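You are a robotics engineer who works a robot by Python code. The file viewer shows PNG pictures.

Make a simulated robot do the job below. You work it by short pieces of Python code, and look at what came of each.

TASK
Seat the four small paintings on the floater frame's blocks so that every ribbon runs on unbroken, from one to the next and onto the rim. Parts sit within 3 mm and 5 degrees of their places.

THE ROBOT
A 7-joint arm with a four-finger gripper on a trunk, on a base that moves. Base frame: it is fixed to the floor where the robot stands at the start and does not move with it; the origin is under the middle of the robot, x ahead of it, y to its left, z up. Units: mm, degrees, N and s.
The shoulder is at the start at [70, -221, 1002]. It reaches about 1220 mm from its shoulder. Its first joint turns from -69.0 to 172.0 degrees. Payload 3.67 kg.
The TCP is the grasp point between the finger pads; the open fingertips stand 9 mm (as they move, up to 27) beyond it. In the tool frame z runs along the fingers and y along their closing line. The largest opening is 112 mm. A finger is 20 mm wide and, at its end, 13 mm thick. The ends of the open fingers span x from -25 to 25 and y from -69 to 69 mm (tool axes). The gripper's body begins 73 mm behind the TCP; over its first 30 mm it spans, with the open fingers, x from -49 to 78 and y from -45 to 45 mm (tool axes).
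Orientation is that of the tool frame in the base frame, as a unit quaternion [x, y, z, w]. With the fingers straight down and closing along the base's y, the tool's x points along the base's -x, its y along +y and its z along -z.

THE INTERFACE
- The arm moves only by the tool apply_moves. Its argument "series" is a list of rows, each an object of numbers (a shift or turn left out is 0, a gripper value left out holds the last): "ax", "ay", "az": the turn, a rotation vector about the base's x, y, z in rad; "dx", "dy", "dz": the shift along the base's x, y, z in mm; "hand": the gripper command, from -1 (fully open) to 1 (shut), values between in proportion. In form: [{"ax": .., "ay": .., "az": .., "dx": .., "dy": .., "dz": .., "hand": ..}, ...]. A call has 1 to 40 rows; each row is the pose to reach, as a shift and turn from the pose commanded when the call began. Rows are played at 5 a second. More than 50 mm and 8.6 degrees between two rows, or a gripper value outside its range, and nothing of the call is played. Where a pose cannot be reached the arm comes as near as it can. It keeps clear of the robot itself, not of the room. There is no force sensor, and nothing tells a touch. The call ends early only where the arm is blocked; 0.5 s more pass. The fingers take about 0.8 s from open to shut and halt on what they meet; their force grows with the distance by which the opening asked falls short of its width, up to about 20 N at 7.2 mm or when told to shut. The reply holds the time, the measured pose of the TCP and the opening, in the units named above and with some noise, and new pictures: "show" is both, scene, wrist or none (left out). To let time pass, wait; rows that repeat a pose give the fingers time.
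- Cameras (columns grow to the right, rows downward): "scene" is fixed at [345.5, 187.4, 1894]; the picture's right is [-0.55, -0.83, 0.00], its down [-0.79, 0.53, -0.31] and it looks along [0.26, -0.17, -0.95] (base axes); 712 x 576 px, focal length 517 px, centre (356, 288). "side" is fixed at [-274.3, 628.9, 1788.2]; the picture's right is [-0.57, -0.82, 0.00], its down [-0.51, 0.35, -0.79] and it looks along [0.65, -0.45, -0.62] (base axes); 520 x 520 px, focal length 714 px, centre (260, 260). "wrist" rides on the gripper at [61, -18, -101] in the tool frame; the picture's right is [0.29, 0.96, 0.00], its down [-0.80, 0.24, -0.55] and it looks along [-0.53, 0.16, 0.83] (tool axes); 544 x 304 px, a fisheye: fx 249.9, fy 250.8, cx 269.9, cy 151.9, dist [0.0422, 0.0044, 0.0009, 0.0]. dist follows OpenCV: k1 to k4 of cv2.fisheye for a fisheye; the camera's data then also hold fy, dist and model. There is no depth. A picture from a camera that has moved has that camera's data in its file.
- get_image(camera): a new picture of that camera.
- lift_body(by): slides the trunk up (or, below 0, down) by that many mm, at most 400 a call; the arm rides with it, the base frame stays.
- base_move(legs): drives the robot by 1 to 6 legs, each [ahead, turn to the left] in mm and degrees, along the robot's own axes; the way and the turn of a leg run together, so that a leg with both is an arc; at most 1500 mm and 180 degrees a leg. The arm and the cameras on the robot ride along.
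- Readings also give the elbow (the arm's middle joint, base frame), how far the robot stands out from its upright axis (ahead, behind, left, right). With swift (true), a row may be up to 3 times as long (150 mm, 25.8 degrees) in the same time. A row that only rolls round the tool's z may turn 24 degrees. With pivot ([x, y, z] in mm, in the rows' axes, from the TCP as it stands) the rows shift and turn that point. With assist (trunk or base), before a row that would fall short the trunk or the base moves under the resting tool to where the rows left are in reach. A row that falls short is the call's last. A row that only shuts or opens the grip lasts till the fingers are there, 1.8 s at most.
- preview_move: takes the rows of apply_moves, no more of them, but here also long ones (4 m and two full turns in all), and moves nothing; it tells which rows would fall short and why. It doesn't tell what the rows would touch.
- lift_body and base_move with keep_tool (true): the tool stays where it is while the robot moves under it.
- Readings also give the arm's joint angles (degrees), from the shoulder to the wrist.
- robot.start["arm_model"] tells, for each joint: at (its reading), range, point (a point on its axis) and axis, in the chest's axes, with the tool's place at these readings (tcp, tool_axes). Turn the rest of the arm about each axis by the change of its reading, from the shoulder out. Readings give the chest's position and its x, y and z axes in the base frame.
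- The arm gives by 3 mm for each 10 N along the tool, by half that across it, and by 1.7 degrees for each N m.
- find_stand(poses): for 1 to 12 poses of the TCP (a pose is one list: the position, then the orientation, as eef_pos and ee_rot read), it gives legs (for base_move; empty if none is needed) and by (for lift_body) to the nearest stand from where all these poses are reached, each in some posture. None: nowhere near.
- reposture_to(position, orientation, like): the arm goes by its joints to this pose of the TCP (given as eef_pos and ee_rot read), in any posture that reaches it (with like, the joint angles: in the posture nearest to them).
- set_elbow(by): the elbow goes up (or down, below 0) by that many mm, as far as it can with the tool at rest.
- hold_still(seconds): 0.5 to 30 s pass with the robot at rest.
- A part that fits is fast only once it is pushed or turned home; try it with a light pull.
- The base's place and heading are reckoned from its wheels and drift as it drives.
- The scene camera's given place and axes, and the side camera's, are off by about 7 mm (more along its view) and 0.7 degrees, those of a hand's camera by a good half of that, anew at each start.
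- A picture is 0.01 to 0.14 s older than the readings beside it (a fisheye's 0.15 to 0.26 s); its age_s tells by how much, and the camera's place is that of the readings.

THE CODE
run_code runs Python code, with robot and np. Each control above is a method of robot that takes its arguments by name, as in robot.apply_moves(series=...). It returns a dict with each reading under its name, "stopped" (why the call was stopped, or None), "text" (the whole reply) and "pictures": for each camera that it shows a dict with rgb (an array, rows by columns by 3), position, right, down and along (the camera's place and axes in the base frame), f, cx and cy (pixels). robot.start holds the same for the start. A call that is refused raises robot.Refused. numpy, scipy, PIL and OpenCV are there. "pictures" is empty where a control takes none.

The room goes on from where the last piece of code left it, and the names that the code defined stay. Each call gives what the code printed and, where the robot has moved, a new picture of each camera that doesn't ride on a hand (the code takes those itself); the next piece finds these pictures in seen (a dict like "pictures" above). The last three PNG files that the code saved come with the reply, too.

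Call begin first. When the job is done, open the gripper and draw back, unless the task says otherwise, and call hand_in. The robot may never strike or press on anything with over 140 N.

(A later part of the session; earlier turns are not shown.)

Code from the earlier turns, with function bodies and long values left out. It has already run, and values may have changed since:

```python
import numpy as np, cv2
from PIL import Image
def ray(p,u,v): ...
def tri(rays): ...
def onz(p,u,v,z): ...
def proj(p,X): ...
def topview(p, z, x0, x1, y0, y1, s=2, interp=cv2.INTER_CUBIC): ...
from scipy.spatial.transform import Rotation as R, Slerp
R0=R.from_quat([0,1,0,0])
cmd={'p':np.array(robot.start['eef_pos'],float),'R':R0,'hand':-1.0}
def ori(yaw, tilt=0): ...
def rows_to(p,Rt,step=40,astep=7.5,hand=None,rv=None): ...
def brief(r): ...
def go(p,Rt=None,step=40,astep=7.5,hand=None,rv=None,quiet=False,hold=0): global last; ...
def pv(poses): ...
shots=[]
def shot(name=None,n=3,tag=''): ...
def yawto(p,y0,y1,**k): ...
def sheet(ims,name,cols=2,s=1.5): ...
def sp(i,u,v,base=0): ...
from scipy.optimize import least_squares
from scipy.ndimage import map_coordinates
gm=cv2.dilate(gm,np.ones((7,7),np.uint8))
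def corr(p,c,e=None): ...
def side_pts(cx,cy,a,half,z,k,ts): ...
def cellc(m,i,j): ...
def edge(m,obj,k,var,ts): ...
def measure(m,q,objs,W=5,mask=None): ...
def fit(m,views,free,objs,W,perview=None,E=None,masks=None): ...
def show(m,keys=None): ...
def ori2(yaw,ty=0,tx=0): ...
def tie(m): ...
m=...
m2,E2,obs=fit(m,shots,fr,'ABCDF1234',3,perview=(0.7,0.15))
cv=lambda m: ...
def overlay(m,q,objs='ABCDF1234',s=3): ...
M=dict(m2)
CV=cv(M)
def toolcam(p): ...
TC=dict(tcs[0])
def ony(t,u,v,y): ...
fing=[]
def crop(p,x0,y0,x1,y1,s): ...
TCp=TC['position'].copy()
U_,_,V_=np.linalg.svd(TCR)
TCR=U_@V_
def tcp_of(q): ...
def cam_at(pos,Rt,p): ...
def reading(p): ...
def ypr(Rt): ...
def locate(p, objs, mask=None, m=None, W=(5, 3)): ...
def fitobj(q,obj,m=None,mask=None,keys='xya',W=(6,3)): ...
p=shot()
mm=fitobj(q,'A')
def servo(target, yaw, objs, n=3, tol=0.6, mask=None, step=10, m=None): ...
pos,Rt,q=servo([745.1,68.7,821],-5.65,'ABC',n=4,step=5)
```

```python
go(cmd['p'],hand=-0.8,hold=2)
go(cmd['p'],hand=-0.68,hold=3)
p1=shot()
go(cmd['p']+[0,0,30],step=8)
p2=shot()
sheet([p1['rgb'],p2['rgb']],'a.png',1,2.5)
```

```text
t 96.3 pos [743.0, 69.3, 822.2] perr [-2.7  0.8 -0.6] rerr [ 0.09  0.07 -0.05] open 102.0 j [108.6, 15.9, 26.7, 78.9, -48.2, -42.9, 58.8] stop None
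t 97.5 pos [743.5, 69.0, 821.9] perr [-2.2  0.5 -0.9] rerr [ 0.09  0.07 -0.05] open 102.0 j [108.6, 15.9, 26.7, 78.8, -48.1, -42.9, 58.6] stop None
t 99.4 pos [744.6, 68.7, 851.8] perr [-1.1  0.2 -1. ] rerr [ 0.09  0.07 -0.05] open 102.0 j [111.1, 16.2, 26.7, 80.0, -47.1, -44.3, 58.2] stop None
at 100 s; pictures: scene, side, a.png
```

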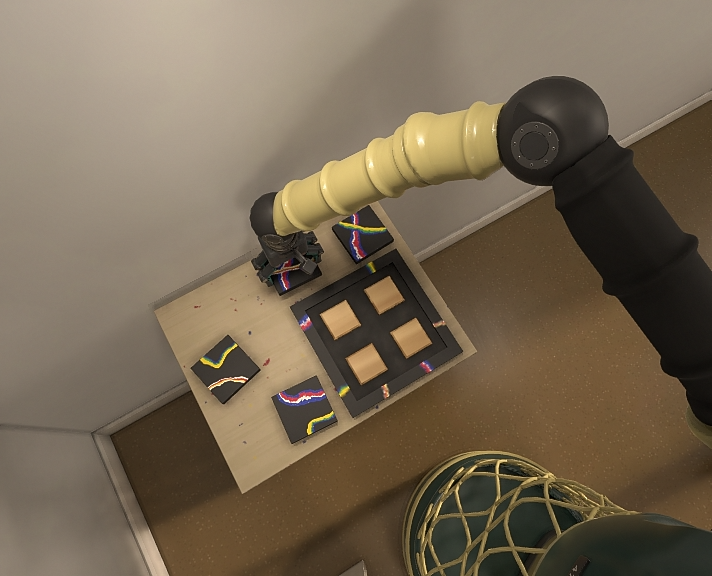

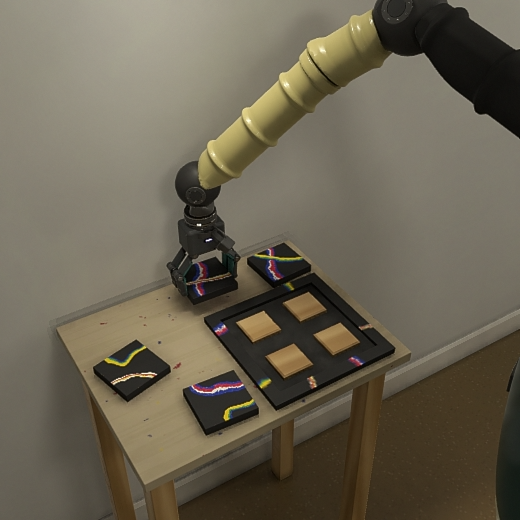

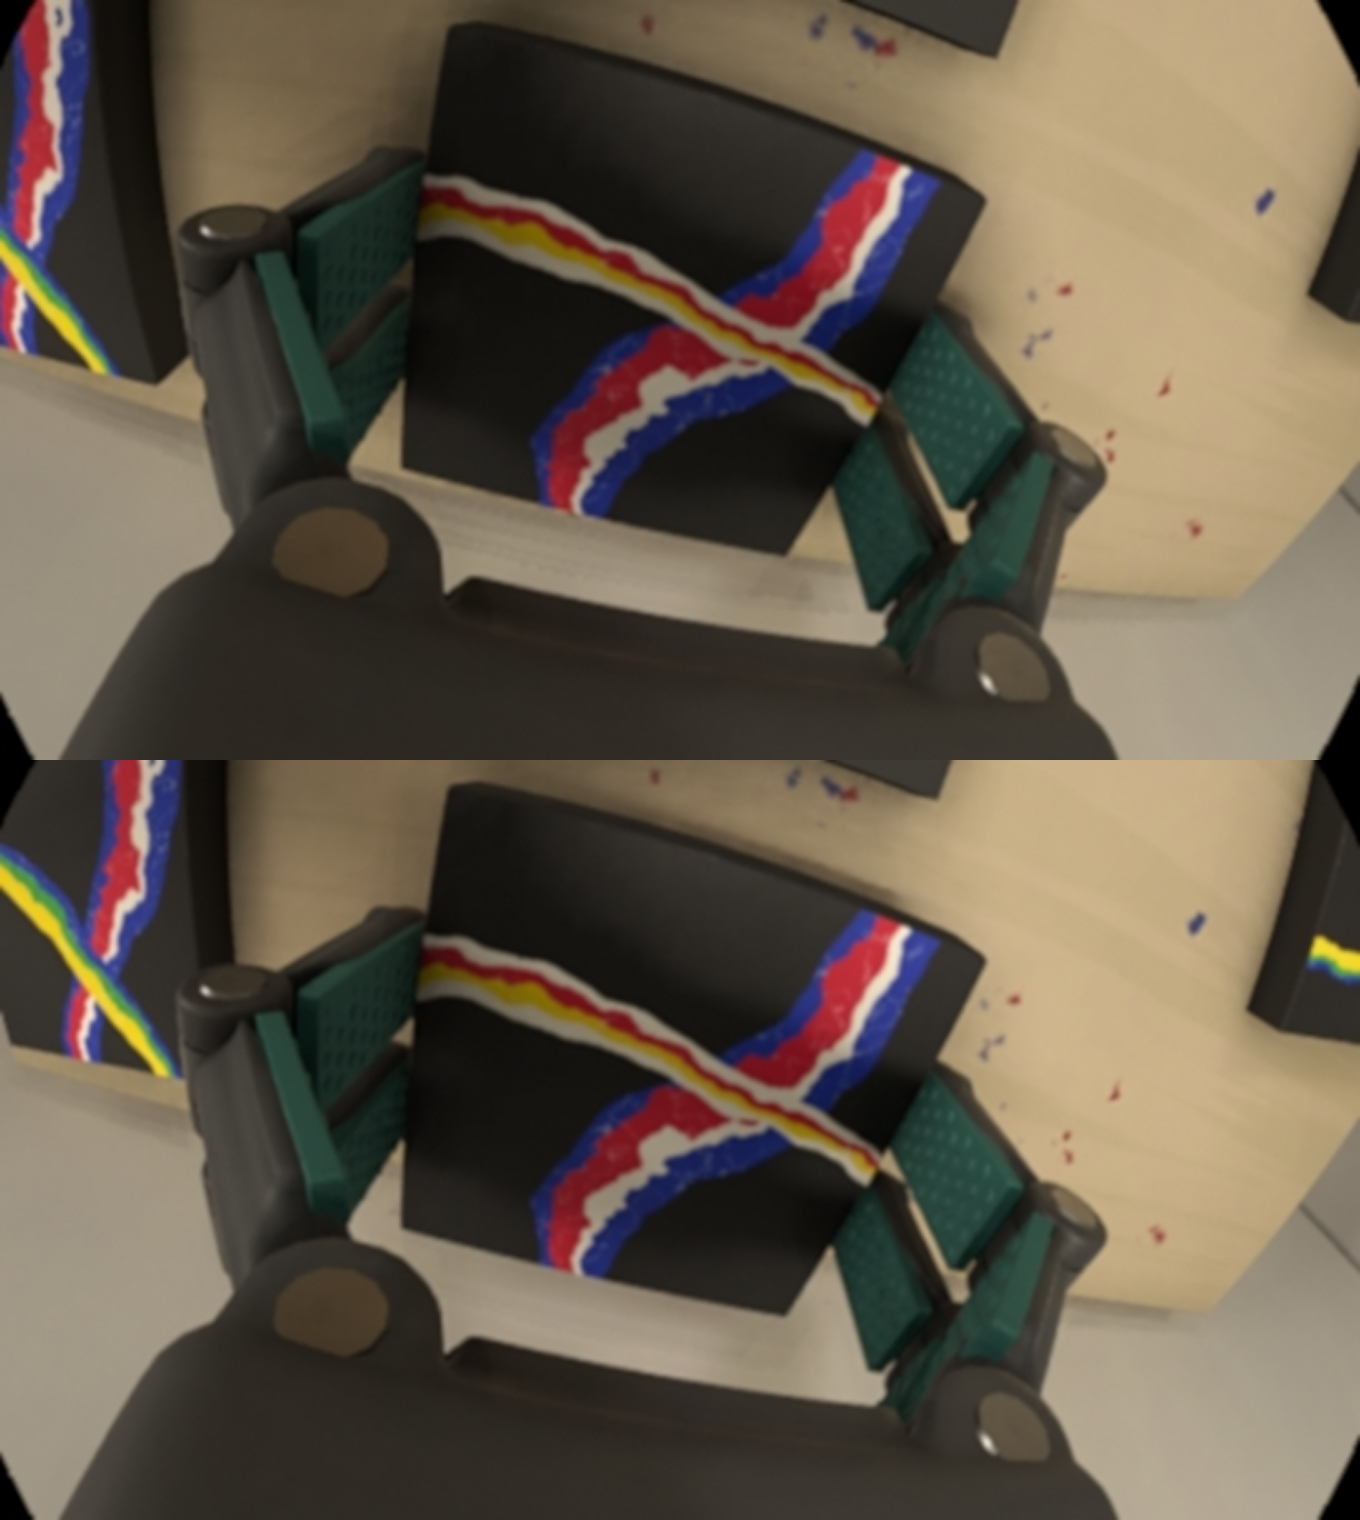

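```python
Z=np.zeros_like(gm)
def inhand(p):
    q=cam_at(np.zeros(3),R0,p);m=dict(M);m.update(Ax=0,Ay=0,Aa=0,Az=-20.5)
    m=fitobj(q,'A',m,Z,'xyaz')
    pts=np.vstack([proj(q,edge(m,'A',k,v,np.linspace(-1,1,12))[0]) for k in range(4) for v in(0,1)])
    mk=gm.copy()|np.roll(gm,12,1)|np.roll(gm,-12,1)
    h=np.zeros_like(gm);cv2.fillConvexPoly(h,cv2.convexHull(pts.round().astype(np.int32)),1)
    return np.array([m['Ax'],m['Ay'],m['Az']]),m['Aa'],mk|cv2.dilate(h,np.ones((5,5),np.uint8)),overlay(m,q,'A')
inhand(p1)
hp,ha,hm,ov=inhand(p2)
FA=(m2['Fa']+m['Fa'])/2;print(FA,[cellc(M,i,j).round(1) for i,j in[(1,1),(1,-1),(-1,1),(-1,-1)]])
go([620,30,880],step=25)
c=cellc(M,-1,-1)
yawto([c[0],c[1],880],-5.65,176.4,astep=6)
p=shot();pos,Rt,q=locate(p,'1234FD',hm);print(pos,ypr(Rt))
Image.fromarray(overlay(M,q,'1234FD')).save('a.png')
```

```text
fit A [(0, 1, 10), (1, 1, 5), (2, 0, 7), (3, 1, 3)] med 0.1 [ -0.37   0.35  -0.05 -20.44]
fit A [(0, 1, 10), (1, 1, 6), (2, 0, 2), (3, 1, 6)] med 0.11 [-2.700e-01  3.500e-01 -1.000e-02 -2.049e+01]
-3.527005651667227 [array([589.5,  42.6]), array([582.6, -67. ]), array([479.9,  49.6]), array([473., -60.])]
t 101.6 pos [616.2, 28.7, 879.6] perr [-3.8 -1.3 -0.4] rerr [ 0.09  0.07 -0.05] open 102.0 j [122.5, 16.5, 20.1, 103.5, -53.3, -33.0, 71.2] stop None
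t 108.1 pos [472.2, -60.6, 879.1] perr [-0.8 -0.6 -0.9] rerr [ 0.47  0.44 -0.07] open 94.1 j [123.9, 35.3, 25.8, 126.6, -89.3, -40.2, -81.9] stop None
locate: edges [('3', 0, 12), ('3', 1, 7), ('F', 1, 7), ('F', 3, 7), ('D', 2, 5), ('D', 3, 8)] med 0.12 corr [ 0.11 -0.08  0.18  0.03  0.02  0.04]
[473.02684724 -60.03693921 879.50935021] [176.15191587  -0.29232024  -0.55741748]
at 109 s; pictures: scene, side, a.png
```

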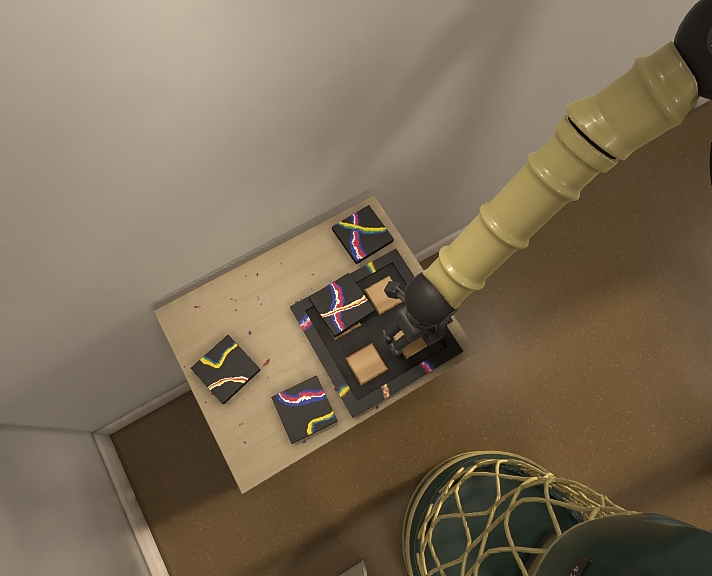

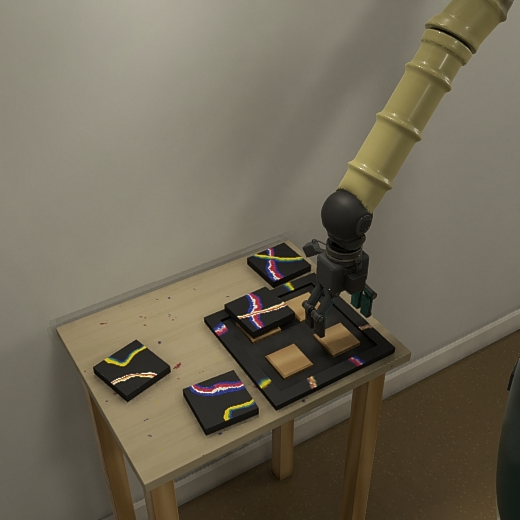

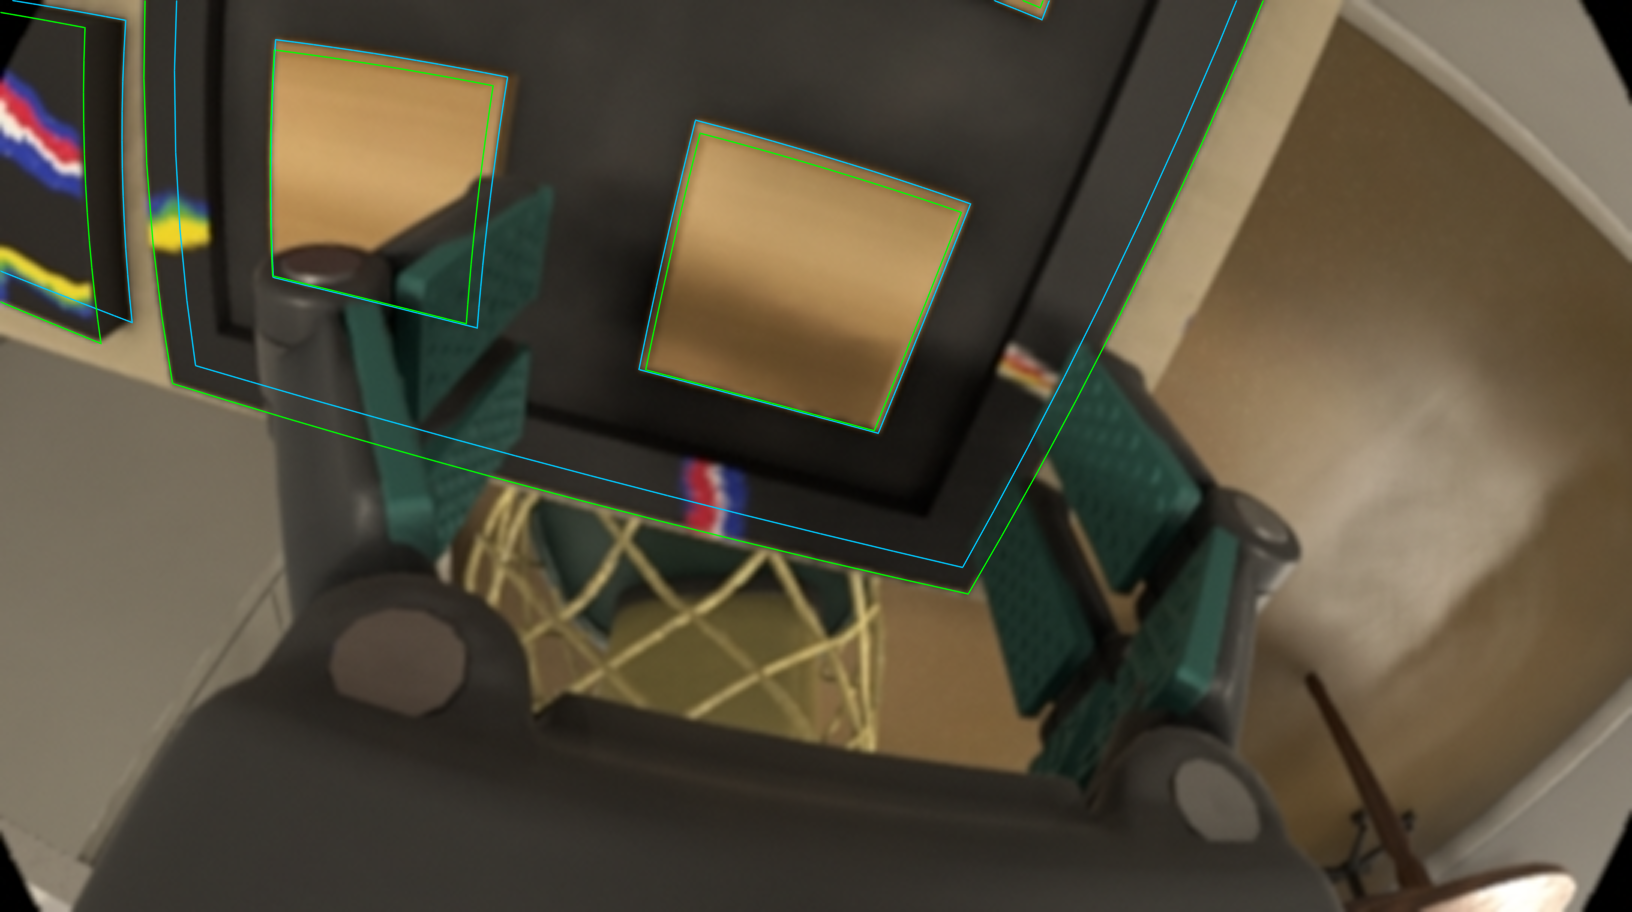

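```python
Image.fromarray(np.vstack([np.hstack([crop(p,60,40,220,200,4),crop(p,310,100,470,260,4)]) for p in (fing[1],p2)])).save('a.png')
go(cmd['p']+[0,0,40],hand=-1)
yawto([540,10,920],176.4,0,astep=8)
p=shot('b.png')
Image.fromarray(seen['side']['rgb'][230:420,170:420]).resize((1250,950),Image.BICUBIC).save('c.png')
```

```text
t 109.7 pos [473.2, -60.1, 921.2] perr [ 0.2 -0.1  1.2] rerr [ 0.35  0.1  -0.18] open 112.0 j [128.2, 36.6, 26.8, 128.0, -84.7, -43.0, -84.9] stop None
t 114.7 pos [538.6, 9.9, 920.2] perr [-1.4 -0.1  0.2] rerr [-0.46 -0.34 -0.34] open 112.0 j [130.9, 14.4, 17.2, 116.2, -55.2, -28.0, 72.3] stop None
at 115 s; pictures: scene, side, a.png, b.png, c.png
```

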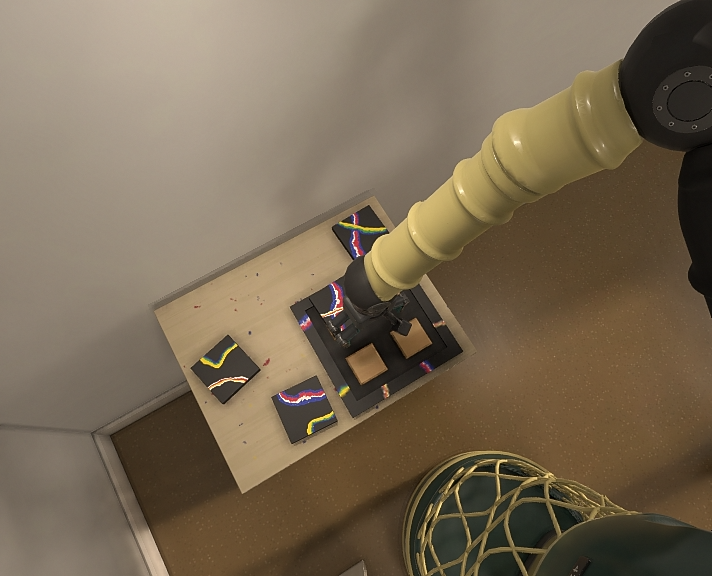

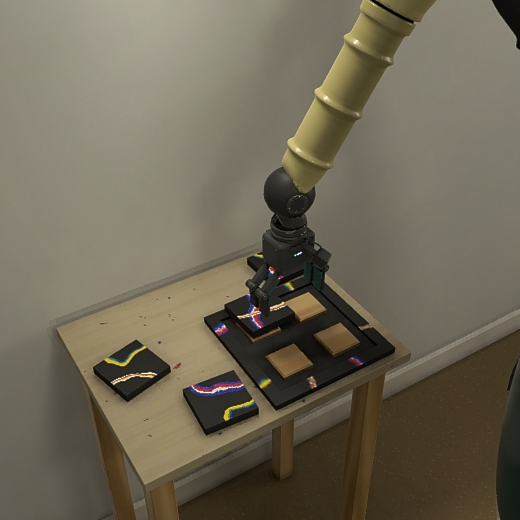

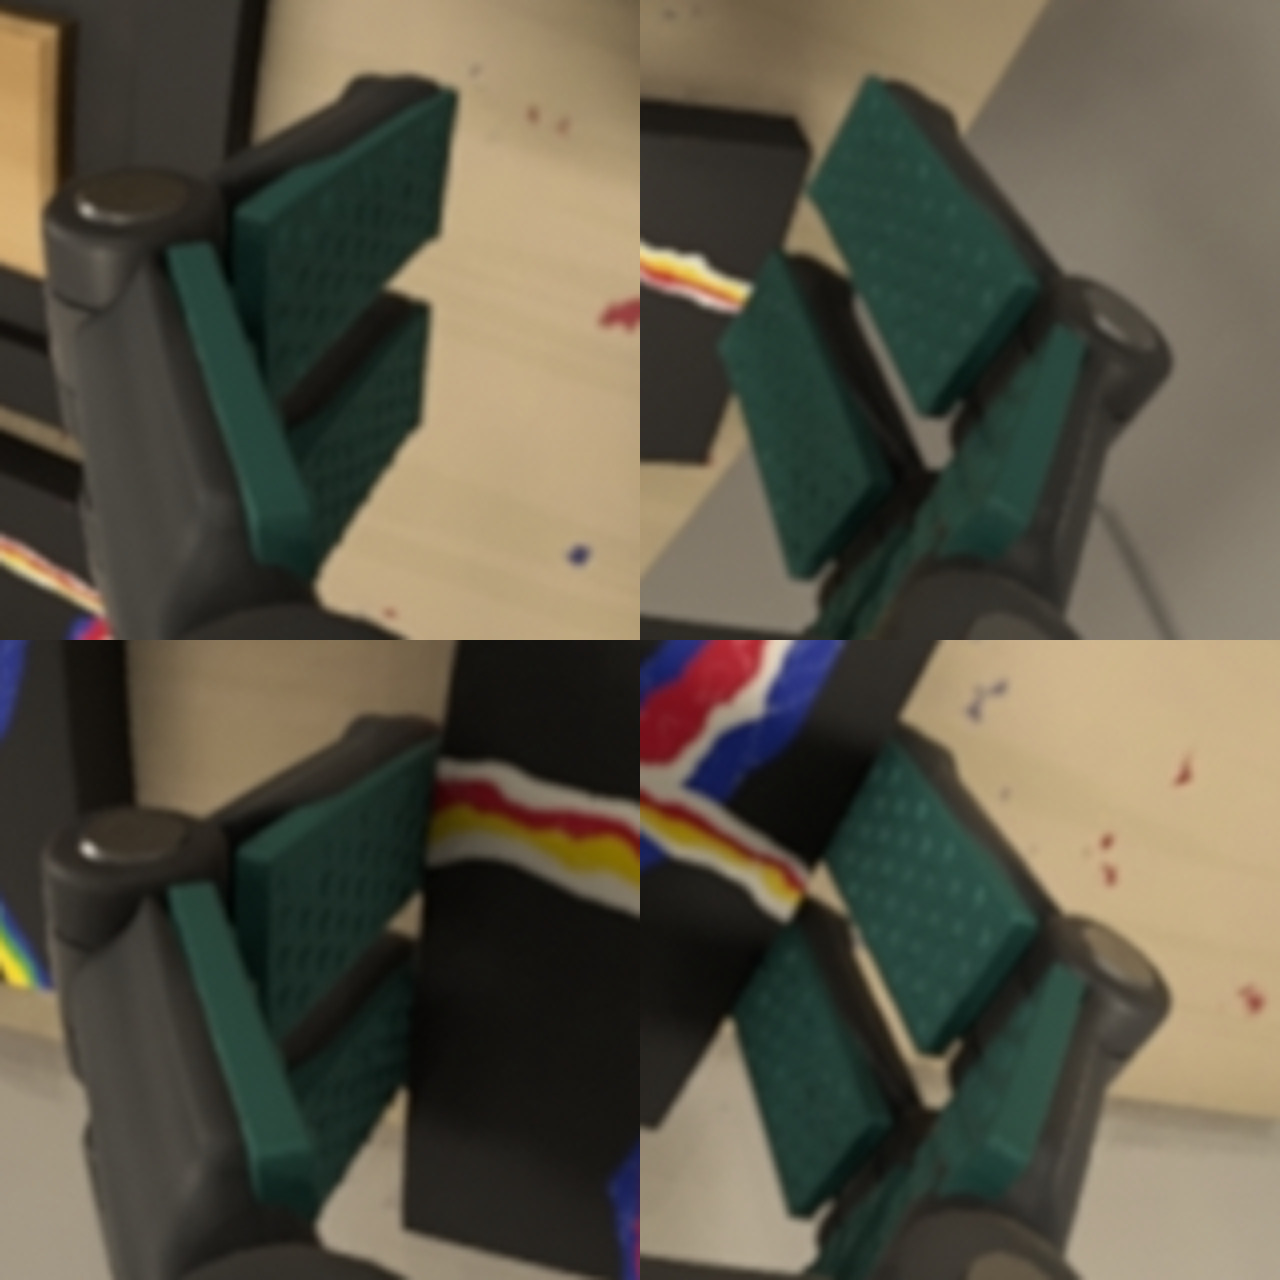

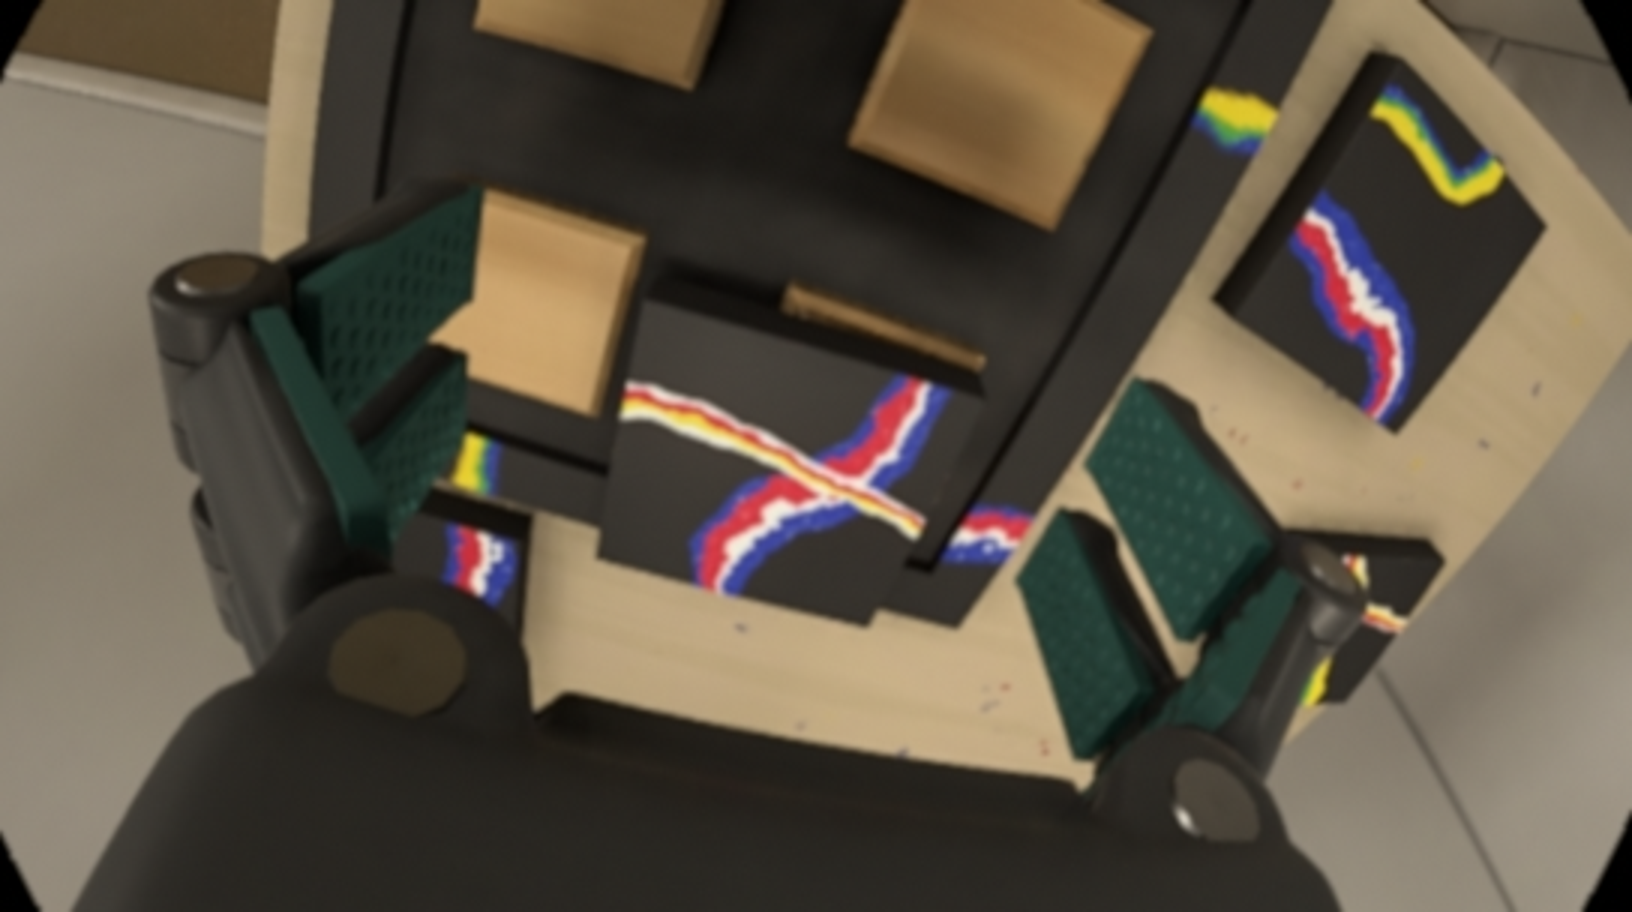

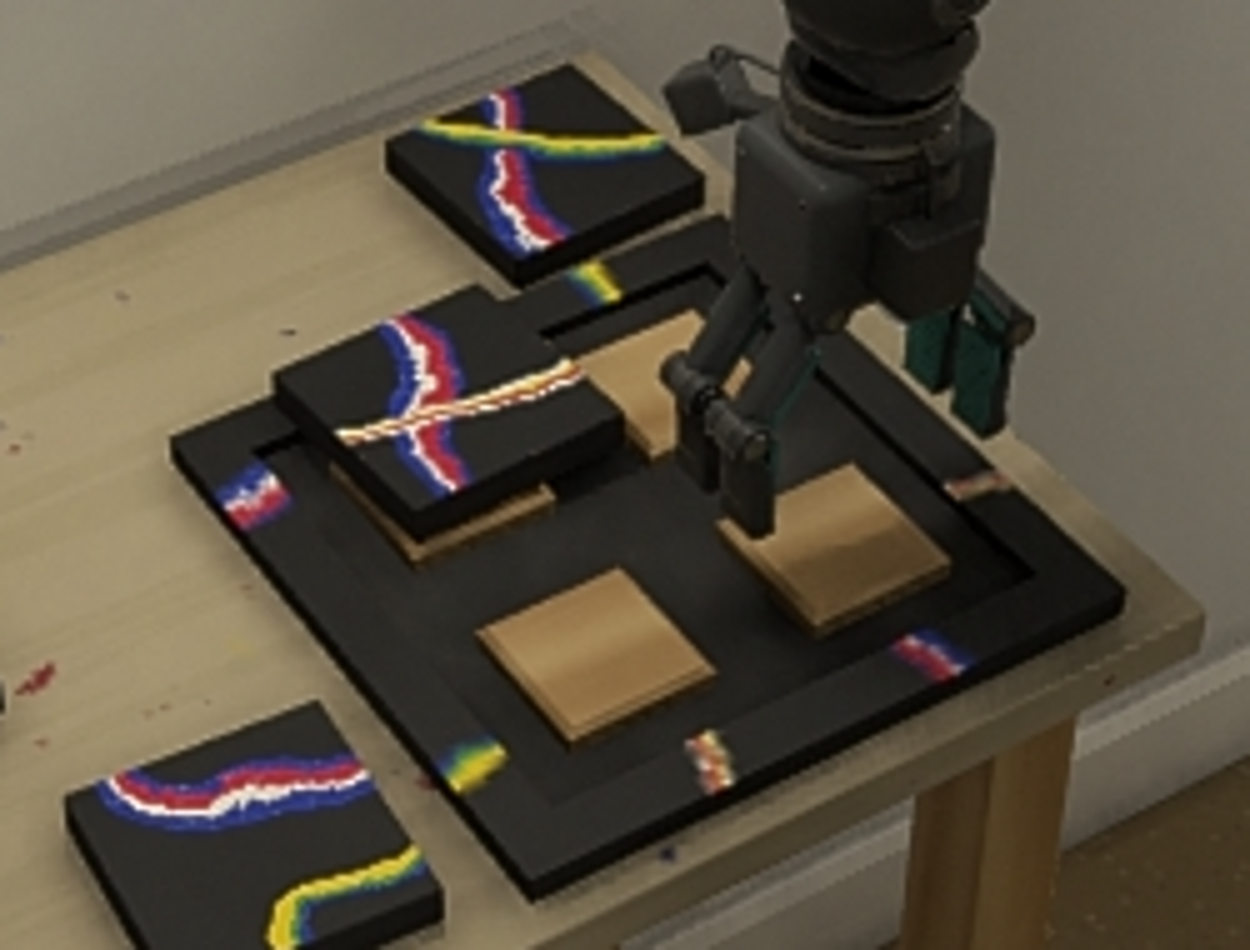

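```python
from scipy.ndimage import gaussian_filter
G=(np.arange(98)-48.5)
GX,GY=np.meshgrid(-G,-G,indexing='ij')
def face(q,x,sig=1.0,mask=None):
    # x: cx,cy,ztop,yaw,tiltx,tilty
    Rm=R.from_euler('ZYX',[x[3],x[5],x[4]],degrees=True).as_matrix()
    X=np.c_[GX.ravel(),GY.ravel(),0*GX.ravel()]@Rm.T+x[:3]
    uv=proj(q,X);img=q['rgb'].astype(float)
    out=np.stack([map_coordinates(img[...,c],[uv[:,1],uv[:,0]],order=1,mode='nearest').reshape(GX.shape) for c in range(3)],2)
    H,W=img.shape[:2]
    ok=(uv[:,0]>1)&(uv[:,0]<W-2)&(uv[:,1]>1)&(uv[:,1]<H-2)
    if mask is not None: ok&=~(mask[uv[:,1].clip(0,H-1).astype(int),uv[:,0].clip(0,W-1).astype(int)]>0)
    return out,ok.reshape(GX.shape)
def feat(im,sig):
    s=im.sum(2)+40
    f=np.stack([(im[...,0]-im[...,1])/s,(im[...,2]-im[...,1])/s,.12*np.log(s)],2)
    f=gaussian_filter(f,(sig,sig,0));f[...,2]-=gaussian_filter(f[...,2],8)
    return f
TPL={}
for o,i in dict(A=11,B=12,C=7,D=6).items():
    TPL[o]=face(corr(shots[i],CV,E2[i]),np.array([M[o+'x'],M[o+'y'],M['zt']+M['h'],M[o+'a'],0,0]))[0]
def tfit(qs,o,x0,free=(0,1,2,3),mask=None,sigs=(4,2,1.2)):
    if isinstance(qs,dict): qs=[qs]
    x=np.array(x0,float);free=list(free)
    for sg in sigs:
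        ft=feat(TPL[o],sg);oks=[cv2.erode(face(q,x,mask=mask)[1].astype(np.uint8),np.ones((5,5),np.uint8))>0 for q in qs]
        def res(d):
            y=x.copy();y[free]+=d
            return np.concatenate([(feat(face(q,y)[0],sg)-ft)[ok].ravel() for q,ok in zip(qs,oks)])
        def jac(d):
            return np.stack([(res(d+e*.1)-res(d-e*.1))/.2 for e in np.eye(len(d))],1)
        s=least_squares(res,np.zeros(len(free)),jac,loss='soft_l1',f_scale=.03,max_nfev=12);x[free]+=s.x
    print('tfit',o,x.round(2),'rms',np.sqrt(np.mean(s.fun**2)).round(4),'n',sum(k.sum() for k in oks))
    return x
np.set_printoptions(suppress=True)
pos,Rt,q=locate(p,'34FD')
xA=tfit(q,'A',[612,24,833,-5,0,0],mask=gm)
xA=tfit(q,'A',xA,free=range(6),mask=gm,sigs=(1.2,))
tfit(cam_at(np.zeros(3),R0,p1),'A',[0,0,-4.4,0,0,0],free=range(6),sigs=(2,1.2))
tfit(cam_at(np.zeros(3),R0,p2),'A',[0,0,-4.4,0,0,0],free=range(6),sigs=(2,1.2))
sheet([TPL[o].astype(np.uint8) for o in 'ABCD']+[face(q,xA)[0].astype(np.uint8)],'a.png',5,3)
```

```text
locate: edges [('3', 0, 12), ('3', 1, 12), ('3', 3, 7), ('4', 0, 12), ('F', 0, 7), ('F', 1, 14), ('F', 3, 7), ('D', 0, 10), ('D', 1, 12), ('D', 2, 10), ('D', 3, 12)] med 0.13 corr [ 0.81  0.74 -0.45 -0.06  0.01 -0.02]
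tfit A [615.64  24.37 829.85  -1.14   0.     0.  ] rms 0.0048 n 9604
tfit A [614.31  23.91 831.7   -0.37   1.05   1.54] rms 0.0033 n 9604
tfit A [-0.09  0.57 -4.67 -0.35 -1.15  0.47] rms 0.0205 n 9604
tfit A [-0.09  0.57 -4.68 -0.35 -1.13  0.46] rms 0.0207 n 9604
at 115 s; pictures: a.png
```

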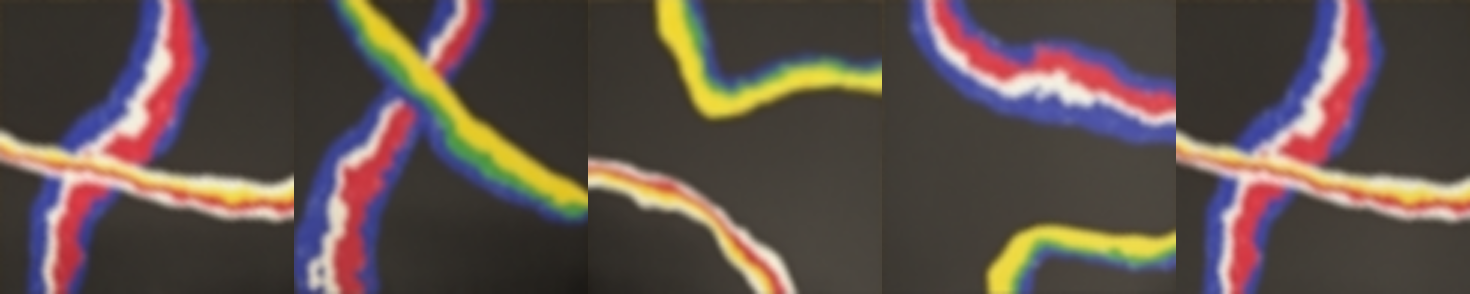

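```python
def wallprof(q,k,ts,z):
    # brightness across the rim at height z, as function of distance from frame centre
    hs=np.arange(100,140,.25);img=q['rgb'].astype(float).sum(2);out=[]
    for h in hs:
        uv=proj(q,side_pts(M['Fx'],M['Fy'],M['Fa'],h,z,k,ts)[0]);out.append(map_coordinates(img,[uv[:,1],uv[:,0]],order=1).mean())
    return hs,np.array(out)
import sys
for i,k,ts in [(0,0,np.linspace(-.2,.3,30)),(3,0,np.linspace(-.2,.3,30)),(17,0,np.linspace(-.2,.3,30)),(2,2,np.linspace(-.2,.2,30)),(1,1,np.linspace(-.3,.3,30))]:
    q=corr(shots[i],CV,E2[i]);hs,pr=wallprof(q,k,ts,M['zt']+M['Fh'])
    j=np.argmin(pr[:100]);lo=pr[j]
    a=hs[:j][np.where(pr[:j]>(lo+pr[:8].mean())/2)[0][-1]];b=hs[j:][np.where(pr[j:]>(lo+pr[85:100].mean())/2)[0][0]]
    n=side_pts(0,0,M['Fa'],1,0,k,ts)[1];d=b-(q['position'][:2]-[M['Fx'],M['Fy']])@n;H=q['position'][2]-813.2
    print(i,'band',a,b,'depth',round(H*(b-a)/(d-(b-a)),1))
go([612,24,870],ori(-.7))
p=shot();pos,Rt,q=locate(p,'234FBD');print(pos,ypr(Rt))
xA2=tfit(q,'A',xA,free=range(6),mask=gm,sigs=(2,1.2))
qprev=locate(shots[-2],'34FD')[2]
xA=tfit([q,qprev],'A',xA2,free=range(6),mask=gm,sigs=(1.2,))
Image.fromarray(overlay(M,q,'1234FD')).save('a.png')
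```

```text
0 band 104.25 111.25 depth 7.5
3 band 103.0 111.75 depth 7.3
17 band 102.25 111.25 depth 6.2
2 band 104.0 111.0 depth 7.8
1 band 104.5 111.5 depth 7.8
t 116.4 pos [610.9, 21.4, 871.5] perr [-1.1 -2.6  1.5] rerr [-0.   -0.23 -0.45] open 112.0 j [122.4, 16.4, 19.2, 104.5, -53.9, -31.5, 66.9] stop None
locate: edges [('2', 3, 9), ('F', 0, 3), ('F', 1, 12), ('F', 3, 8), ('D', 0, 12), ('D', 1, 2), ('D', 3, 4)] med 0.1 corr [ 0.14  0.09 -0.87  0.03 -0.01  0.07]
[611.16214512  20.81980263 870.29950353] [-1.07141848 -0.20731314 -0.00908412]
tfit A [613.04  23.68 832.46  -0.47  -0.08   2.11] rms 0.0167 n 9604
locate: edges [('3', 0, 12), ('3', 1, 12), ('3', 3, 7), ('4', 0, 12), ('F', 0, 7), ('F', 1, 14), ('F', 3, 7), ('D', 0, 10), ('D', 1, 12), ('D', 2, 10), ('D', 3, 12)] med 0.13 corr [ 0.81  0.74 -0.45 -0.06  0.01 -0.02]
tfit A [612.57  23.39 834.02   0.01   1.15   2.23] rms 0.0125 n 19208
at 117 s; pictures: scene, side, a.png
```

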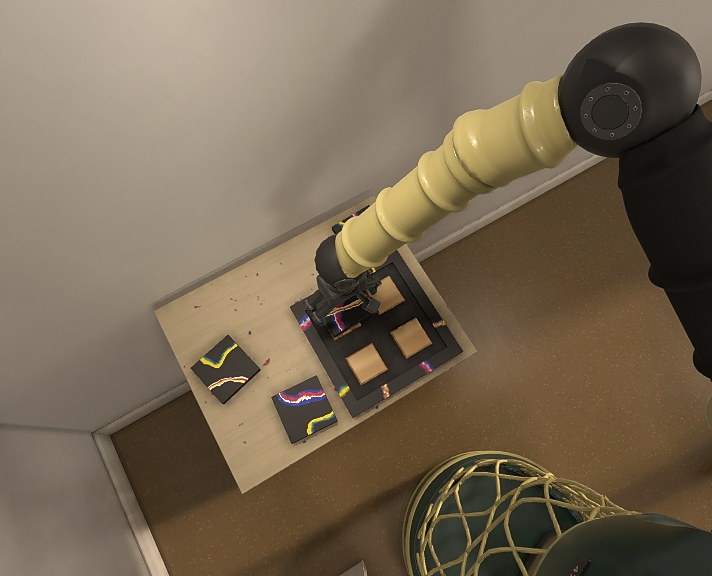

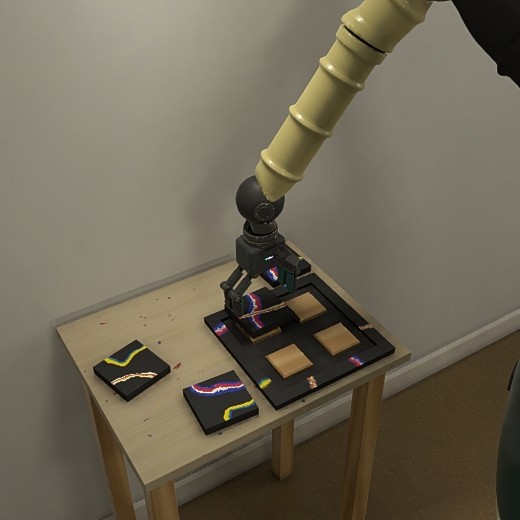

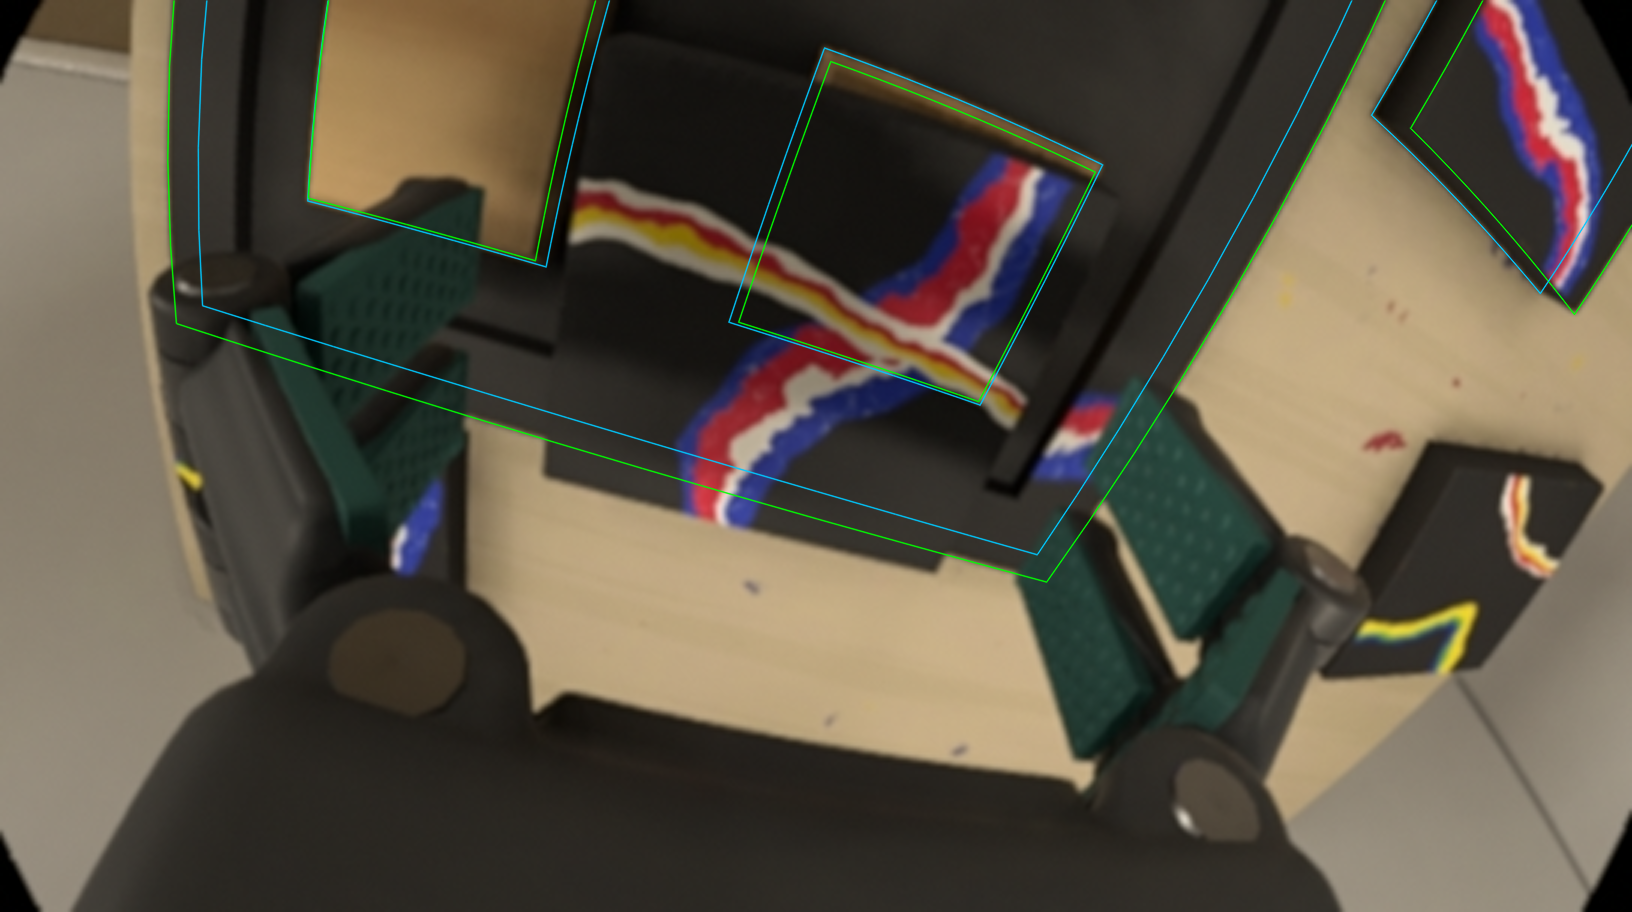

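```python
def rows_to(p,Rt,step=40,astep=7.5,hand=None,rv=None):
    dp=np.array(p,float)-cmd['p']
    if rv is None: rv=(Rt*cmd['R'].inv()).as_rotvec()
    n=int(max(1,np.ceil(np.linalg.norm(dp)/step),np.ceil(np.degrees(np.linalg.norm(rv))/astep)))
    ex={} if hand is None else dict(hand=hand)
    return [dict(dx=dp[0]*i/n,dy=dp[1]*i/n,dz=dp[2]*i/n,ax=rv[0]*i/n,ay=rv[1]*i/n,az=rv[2]*i/n,**ex) for i in range(1,n+1)]
def servo(target,Rg,objs,n=3,tol=0.6,mask=None,step=10,m=None):
    target=np.array(target,float)
    if not isinstance(Rg,R): Rg=ori(Rg)
    for i in range(n):
        p=shot(n=2);pos,Rt,q=locate(p,objs,mask,m)
        e=target-pos;er=(Rg*Rt.inv()).as_rotvec()
        print(' at',pos.round(1),ypr(Rt).round(2),'err',e.round(1))
        if (abs(e).max()<tol and np.degrees(abs(er).max())<.35) or i==n-1: break
        go(cmd['p']+e,R.from_rotvec(er*(.7 if np.linalg.norm(er)<.015 else 1))*cmd['R'],step=step,quiet=True,hold=1)
    return pos,Rt,q
Rg=R.from_euler('y',2,degrees=True)*ori(-.5)
pos,Rt,q=servo([613.8,23.7,848],Rg,'2FDC',n=3,tol=.8)
xA=tfit(q,'A',[613.3,23.7,831.5,-.5,0,2],free=(0,1,2,3),mask=gm,sigs=(2,1.2))
pos,Rt,q=servo([613.4,23.7,833.7],Rg,'2FDC',n=3,step=5)
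xA=tfit(q,'A',[613.3,23.7,831.5,-.5,0,2],free=(0,1,2,3),mask=gm,sigs=(2,1.2))
Image.fromarray(overlay(M,q,'2FD')).save('a.png')
```

```text
locate: edges [('2', 3, 9), ('F', 0, 3), ('F', 1, 12), ('F', 3, 8), ('D', 0, 12), ('D', 1, 2), ('D', 3, 4), ('C', 0, 6), ('C', 1, 10), ('C', 2, 12), ('C', 3, 5)] med 0.13 corr [ 0.17  0.29 -1.02  0.05 -0.01  0.02]
 at [611.2  20.9 870.1] [-1.12 -0.21  0.02] err [  2.6   2.8 -22.1]
locate: edges [('2', 3, 9), ('F', 0, 2), ('F', 1, 12), ('F', 3, 8), ('D', 0, 11), ('D', 3, 4), ('C', 0, 10), ('C', 1, 8), ('C', 2, 12), ('C', 3, 4)] med 0.17 corr [ 0.38 -0.33 -0.37  0.09  0.01 -0.02]
 at [614.5  25.6 847.1] [-0.66  2.17 -0.1 ] err [-0.7 -1.9  0.9]
locate: edges [('2', 3, 9), ('F', 1, 13), ('F', 3, 8), ('D', 0, 11), ('D', 3, 4), ('C', 0, 10), ('C', 1, 8), ('C', 2, 12), ('C', 3, 4)] med 0.16 corr [ 0.08 -0.73 -0.37  0.04  0.02 -0.11]
 at [613.5  23.9 846.9] [-0.14  2.15 -0.09] err [ 0.3 -0.2  1.1]
tfit A [613.    23.53 832.39  -0.63   0.     2.  ] rms 0.0194 n 9559
locate: edges [('2', 3, 9), ('F', 1, 13), ('F', 3, 8), ('D', 0, 11), ('D', 3, 4), ('C', 0, 10), ('C', 1, 8), ('C', 2, 12), ('C', 3, 4)] med 0.17 corr [ 0.09 -0.73 -0.42  0.05  0.02 -0.11]
 at [613.5  23.9 846.9] [-0.14  2.15 -0.09] err [ -0.1  -0.2 -13.2]
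locate: edges [('2', 3, 9), ('F', 0, 4), ('F', 1, 13), ('D', 0, 11), ('D', 3, 4), ('C', 0, 10), ('C', 1, 7), ('C', 2, 12), ('C', 3, 6)] med 0.21 corr [-0.18 -0.51 -0.06  0.02  0.03 -0.04]
 at [613.5  23.5 835.7] [-0.58  1.93  0.29] err [-0.1  0.2 -2. ]
locate: edges [('2', 3, 9), ('F', 0, 4), ('F', 1, 13), ('D', 0, 11), ('D', 3, 4), ('C', 0, 10), ('C', 1, 6), ('C', 2, 11), ('C', 3, 7)] med 0.25 corr [-0.5  -1.09 -0.3  -0.01  0.08 -0.05]
 at [613.5  23.7 834.1] [-0.62  1.74 -0.39] err [-0.1  0.  -0.4]
tfit A [613.11  23.38 832.82  -0.6    0.     2.  ] rms 0.0206 n 9056
at 124 s; pictures: scene, side, a.png
```

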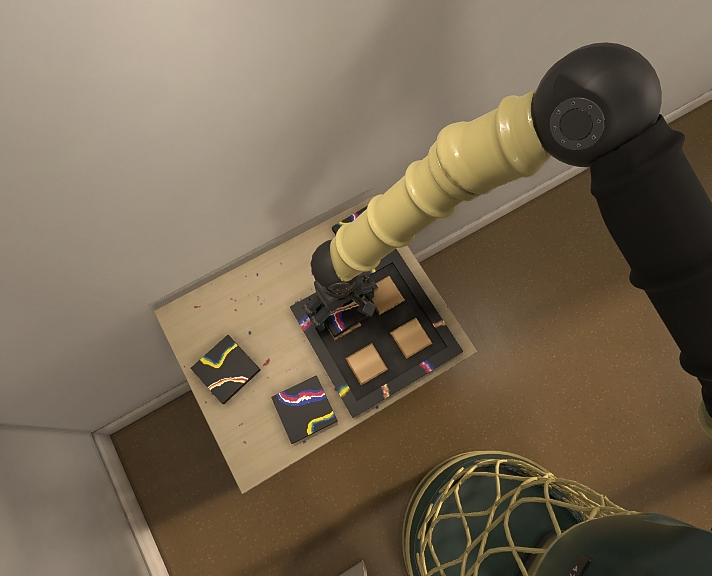

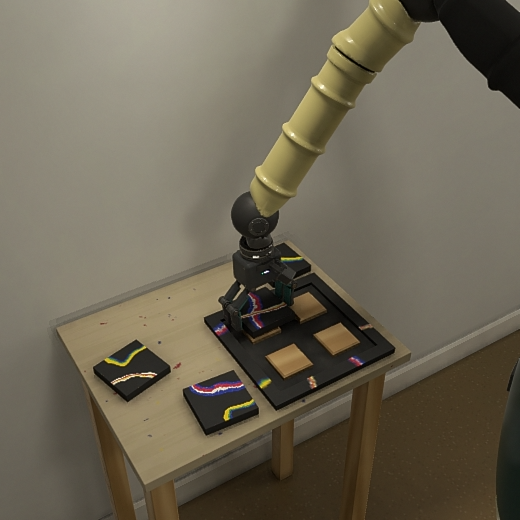

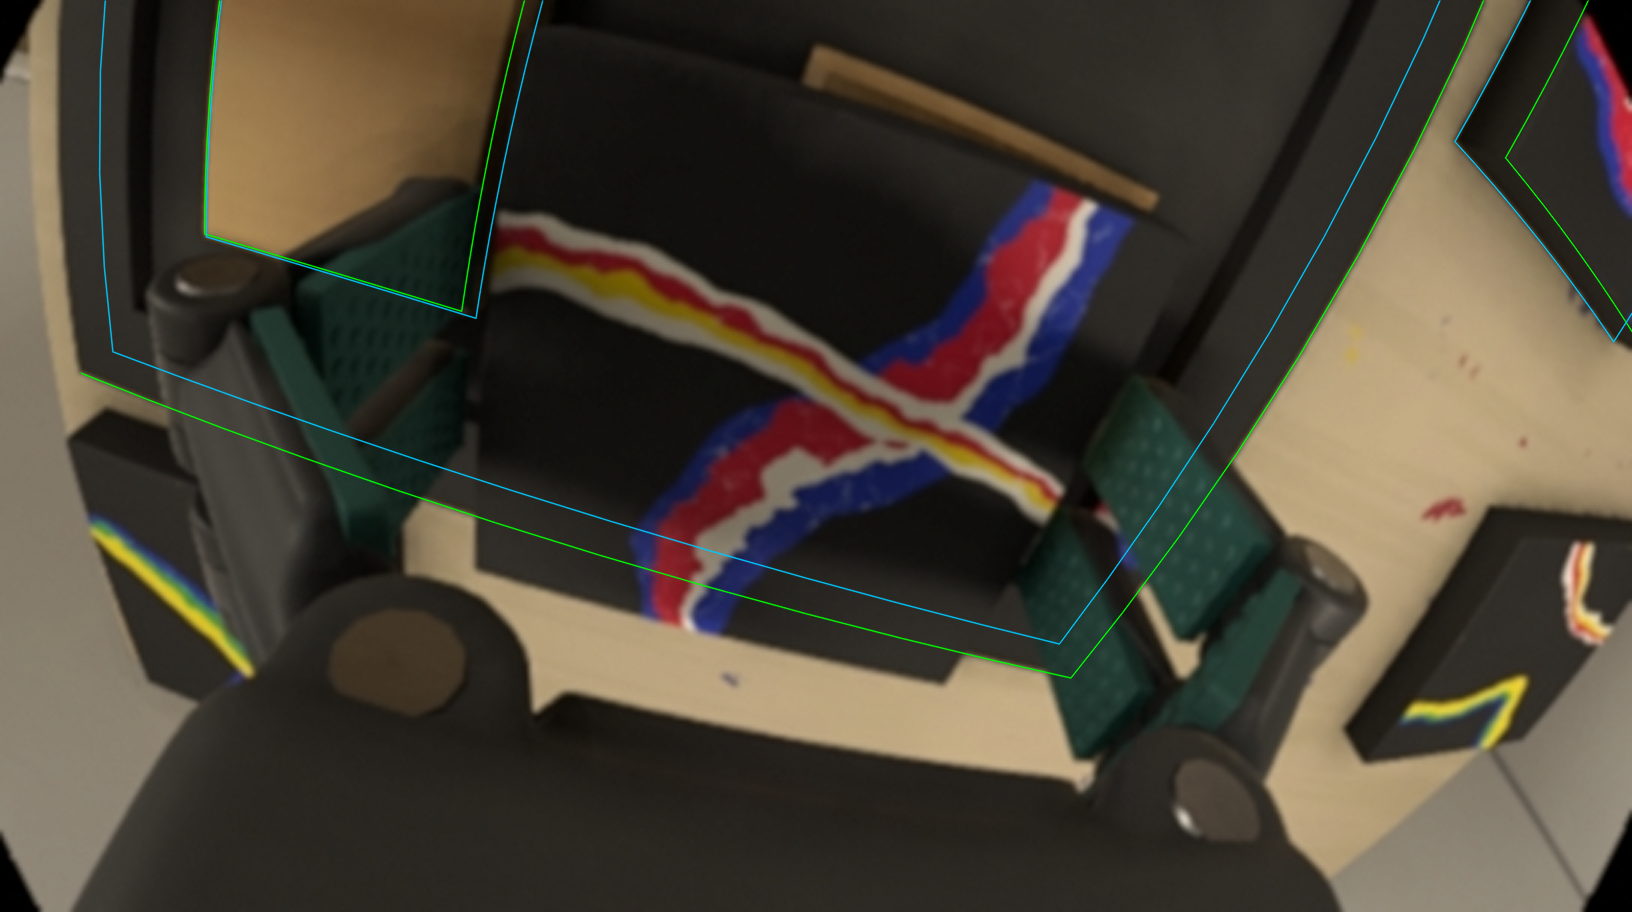

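```python
def grip():
    robot.apply_moves(series=[dict(hand=-0.78),dict(hand=-0.78),dict(hand=1),dict(hand=1),dict(hand=1),dict(hand=1)]);cmd['hand']=1
    p=shot(n=2);print('opening',p['opening']);return p
def hand_pose(p,o,x0=(0,0,-2,0,0,0)):
    return tfit(cam_at(np.zeros(3),R0,p),o,x0,free=range(6),sigs=(2,1.2))
g0=grip();h0=hand_pose(g0,'A')
go(cmd['p']+[0,0,12],step=4)
go(cmd['p'],ori(-.5))
g1=shot(n=2);h1=hand_pose(g1,'A',h0)
yawto(cmd['p']+[-20,-10,0],-.5,30,astep=4)
g2=shot(n=2);h2=hand_pose(g2,'A',h0)
sheet([g0['rgb'],g2['rgb']],'a.png',1,2)
```

```text
opening 102.1
tfit A [-0.37  0.34 -1.19 -0.48  0.74 -0.12] rms 0.0205 n 9604
t 127.5 pos [611.6, 24.9, 844.5] perr [-2.2 -0.  -1.1] rerr [-0.23 -0.08 -0.41] open 102.1 j [119.2, 16.6, 20.3, 102.0, -52.9, -32.8, 64.8] stop None
t 128.2 pos [612.0, 26.1, 844.5] perr [-1.8  1.2 -1.1] rerr [ 0.    0.   -0.07] open 102.1 j [120.0, 15.4, 19.0, 103.0, -54.2, -30.2, 66.7] stop None
tfit A [-0.46  0.32 -1.07 -0.43  0.6   0.05] rms 0.0207 n 9604
t 130.8 pos [593.6, 14.4, 845.4] perr [-0.2 -0.5 -0.2] rerr [-0.02 -0.36 -0.2 ] open 102.1 j [119.4, 19.7, 22.1, 106.4, -64.8, -32.2, 44.7] stop None
tfit A [-0.52  0.28 -0.93 -0.42  0.59  0.09] rms 0.0225 n 9604
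at 131 s; pictures: scene, side, a.png
```

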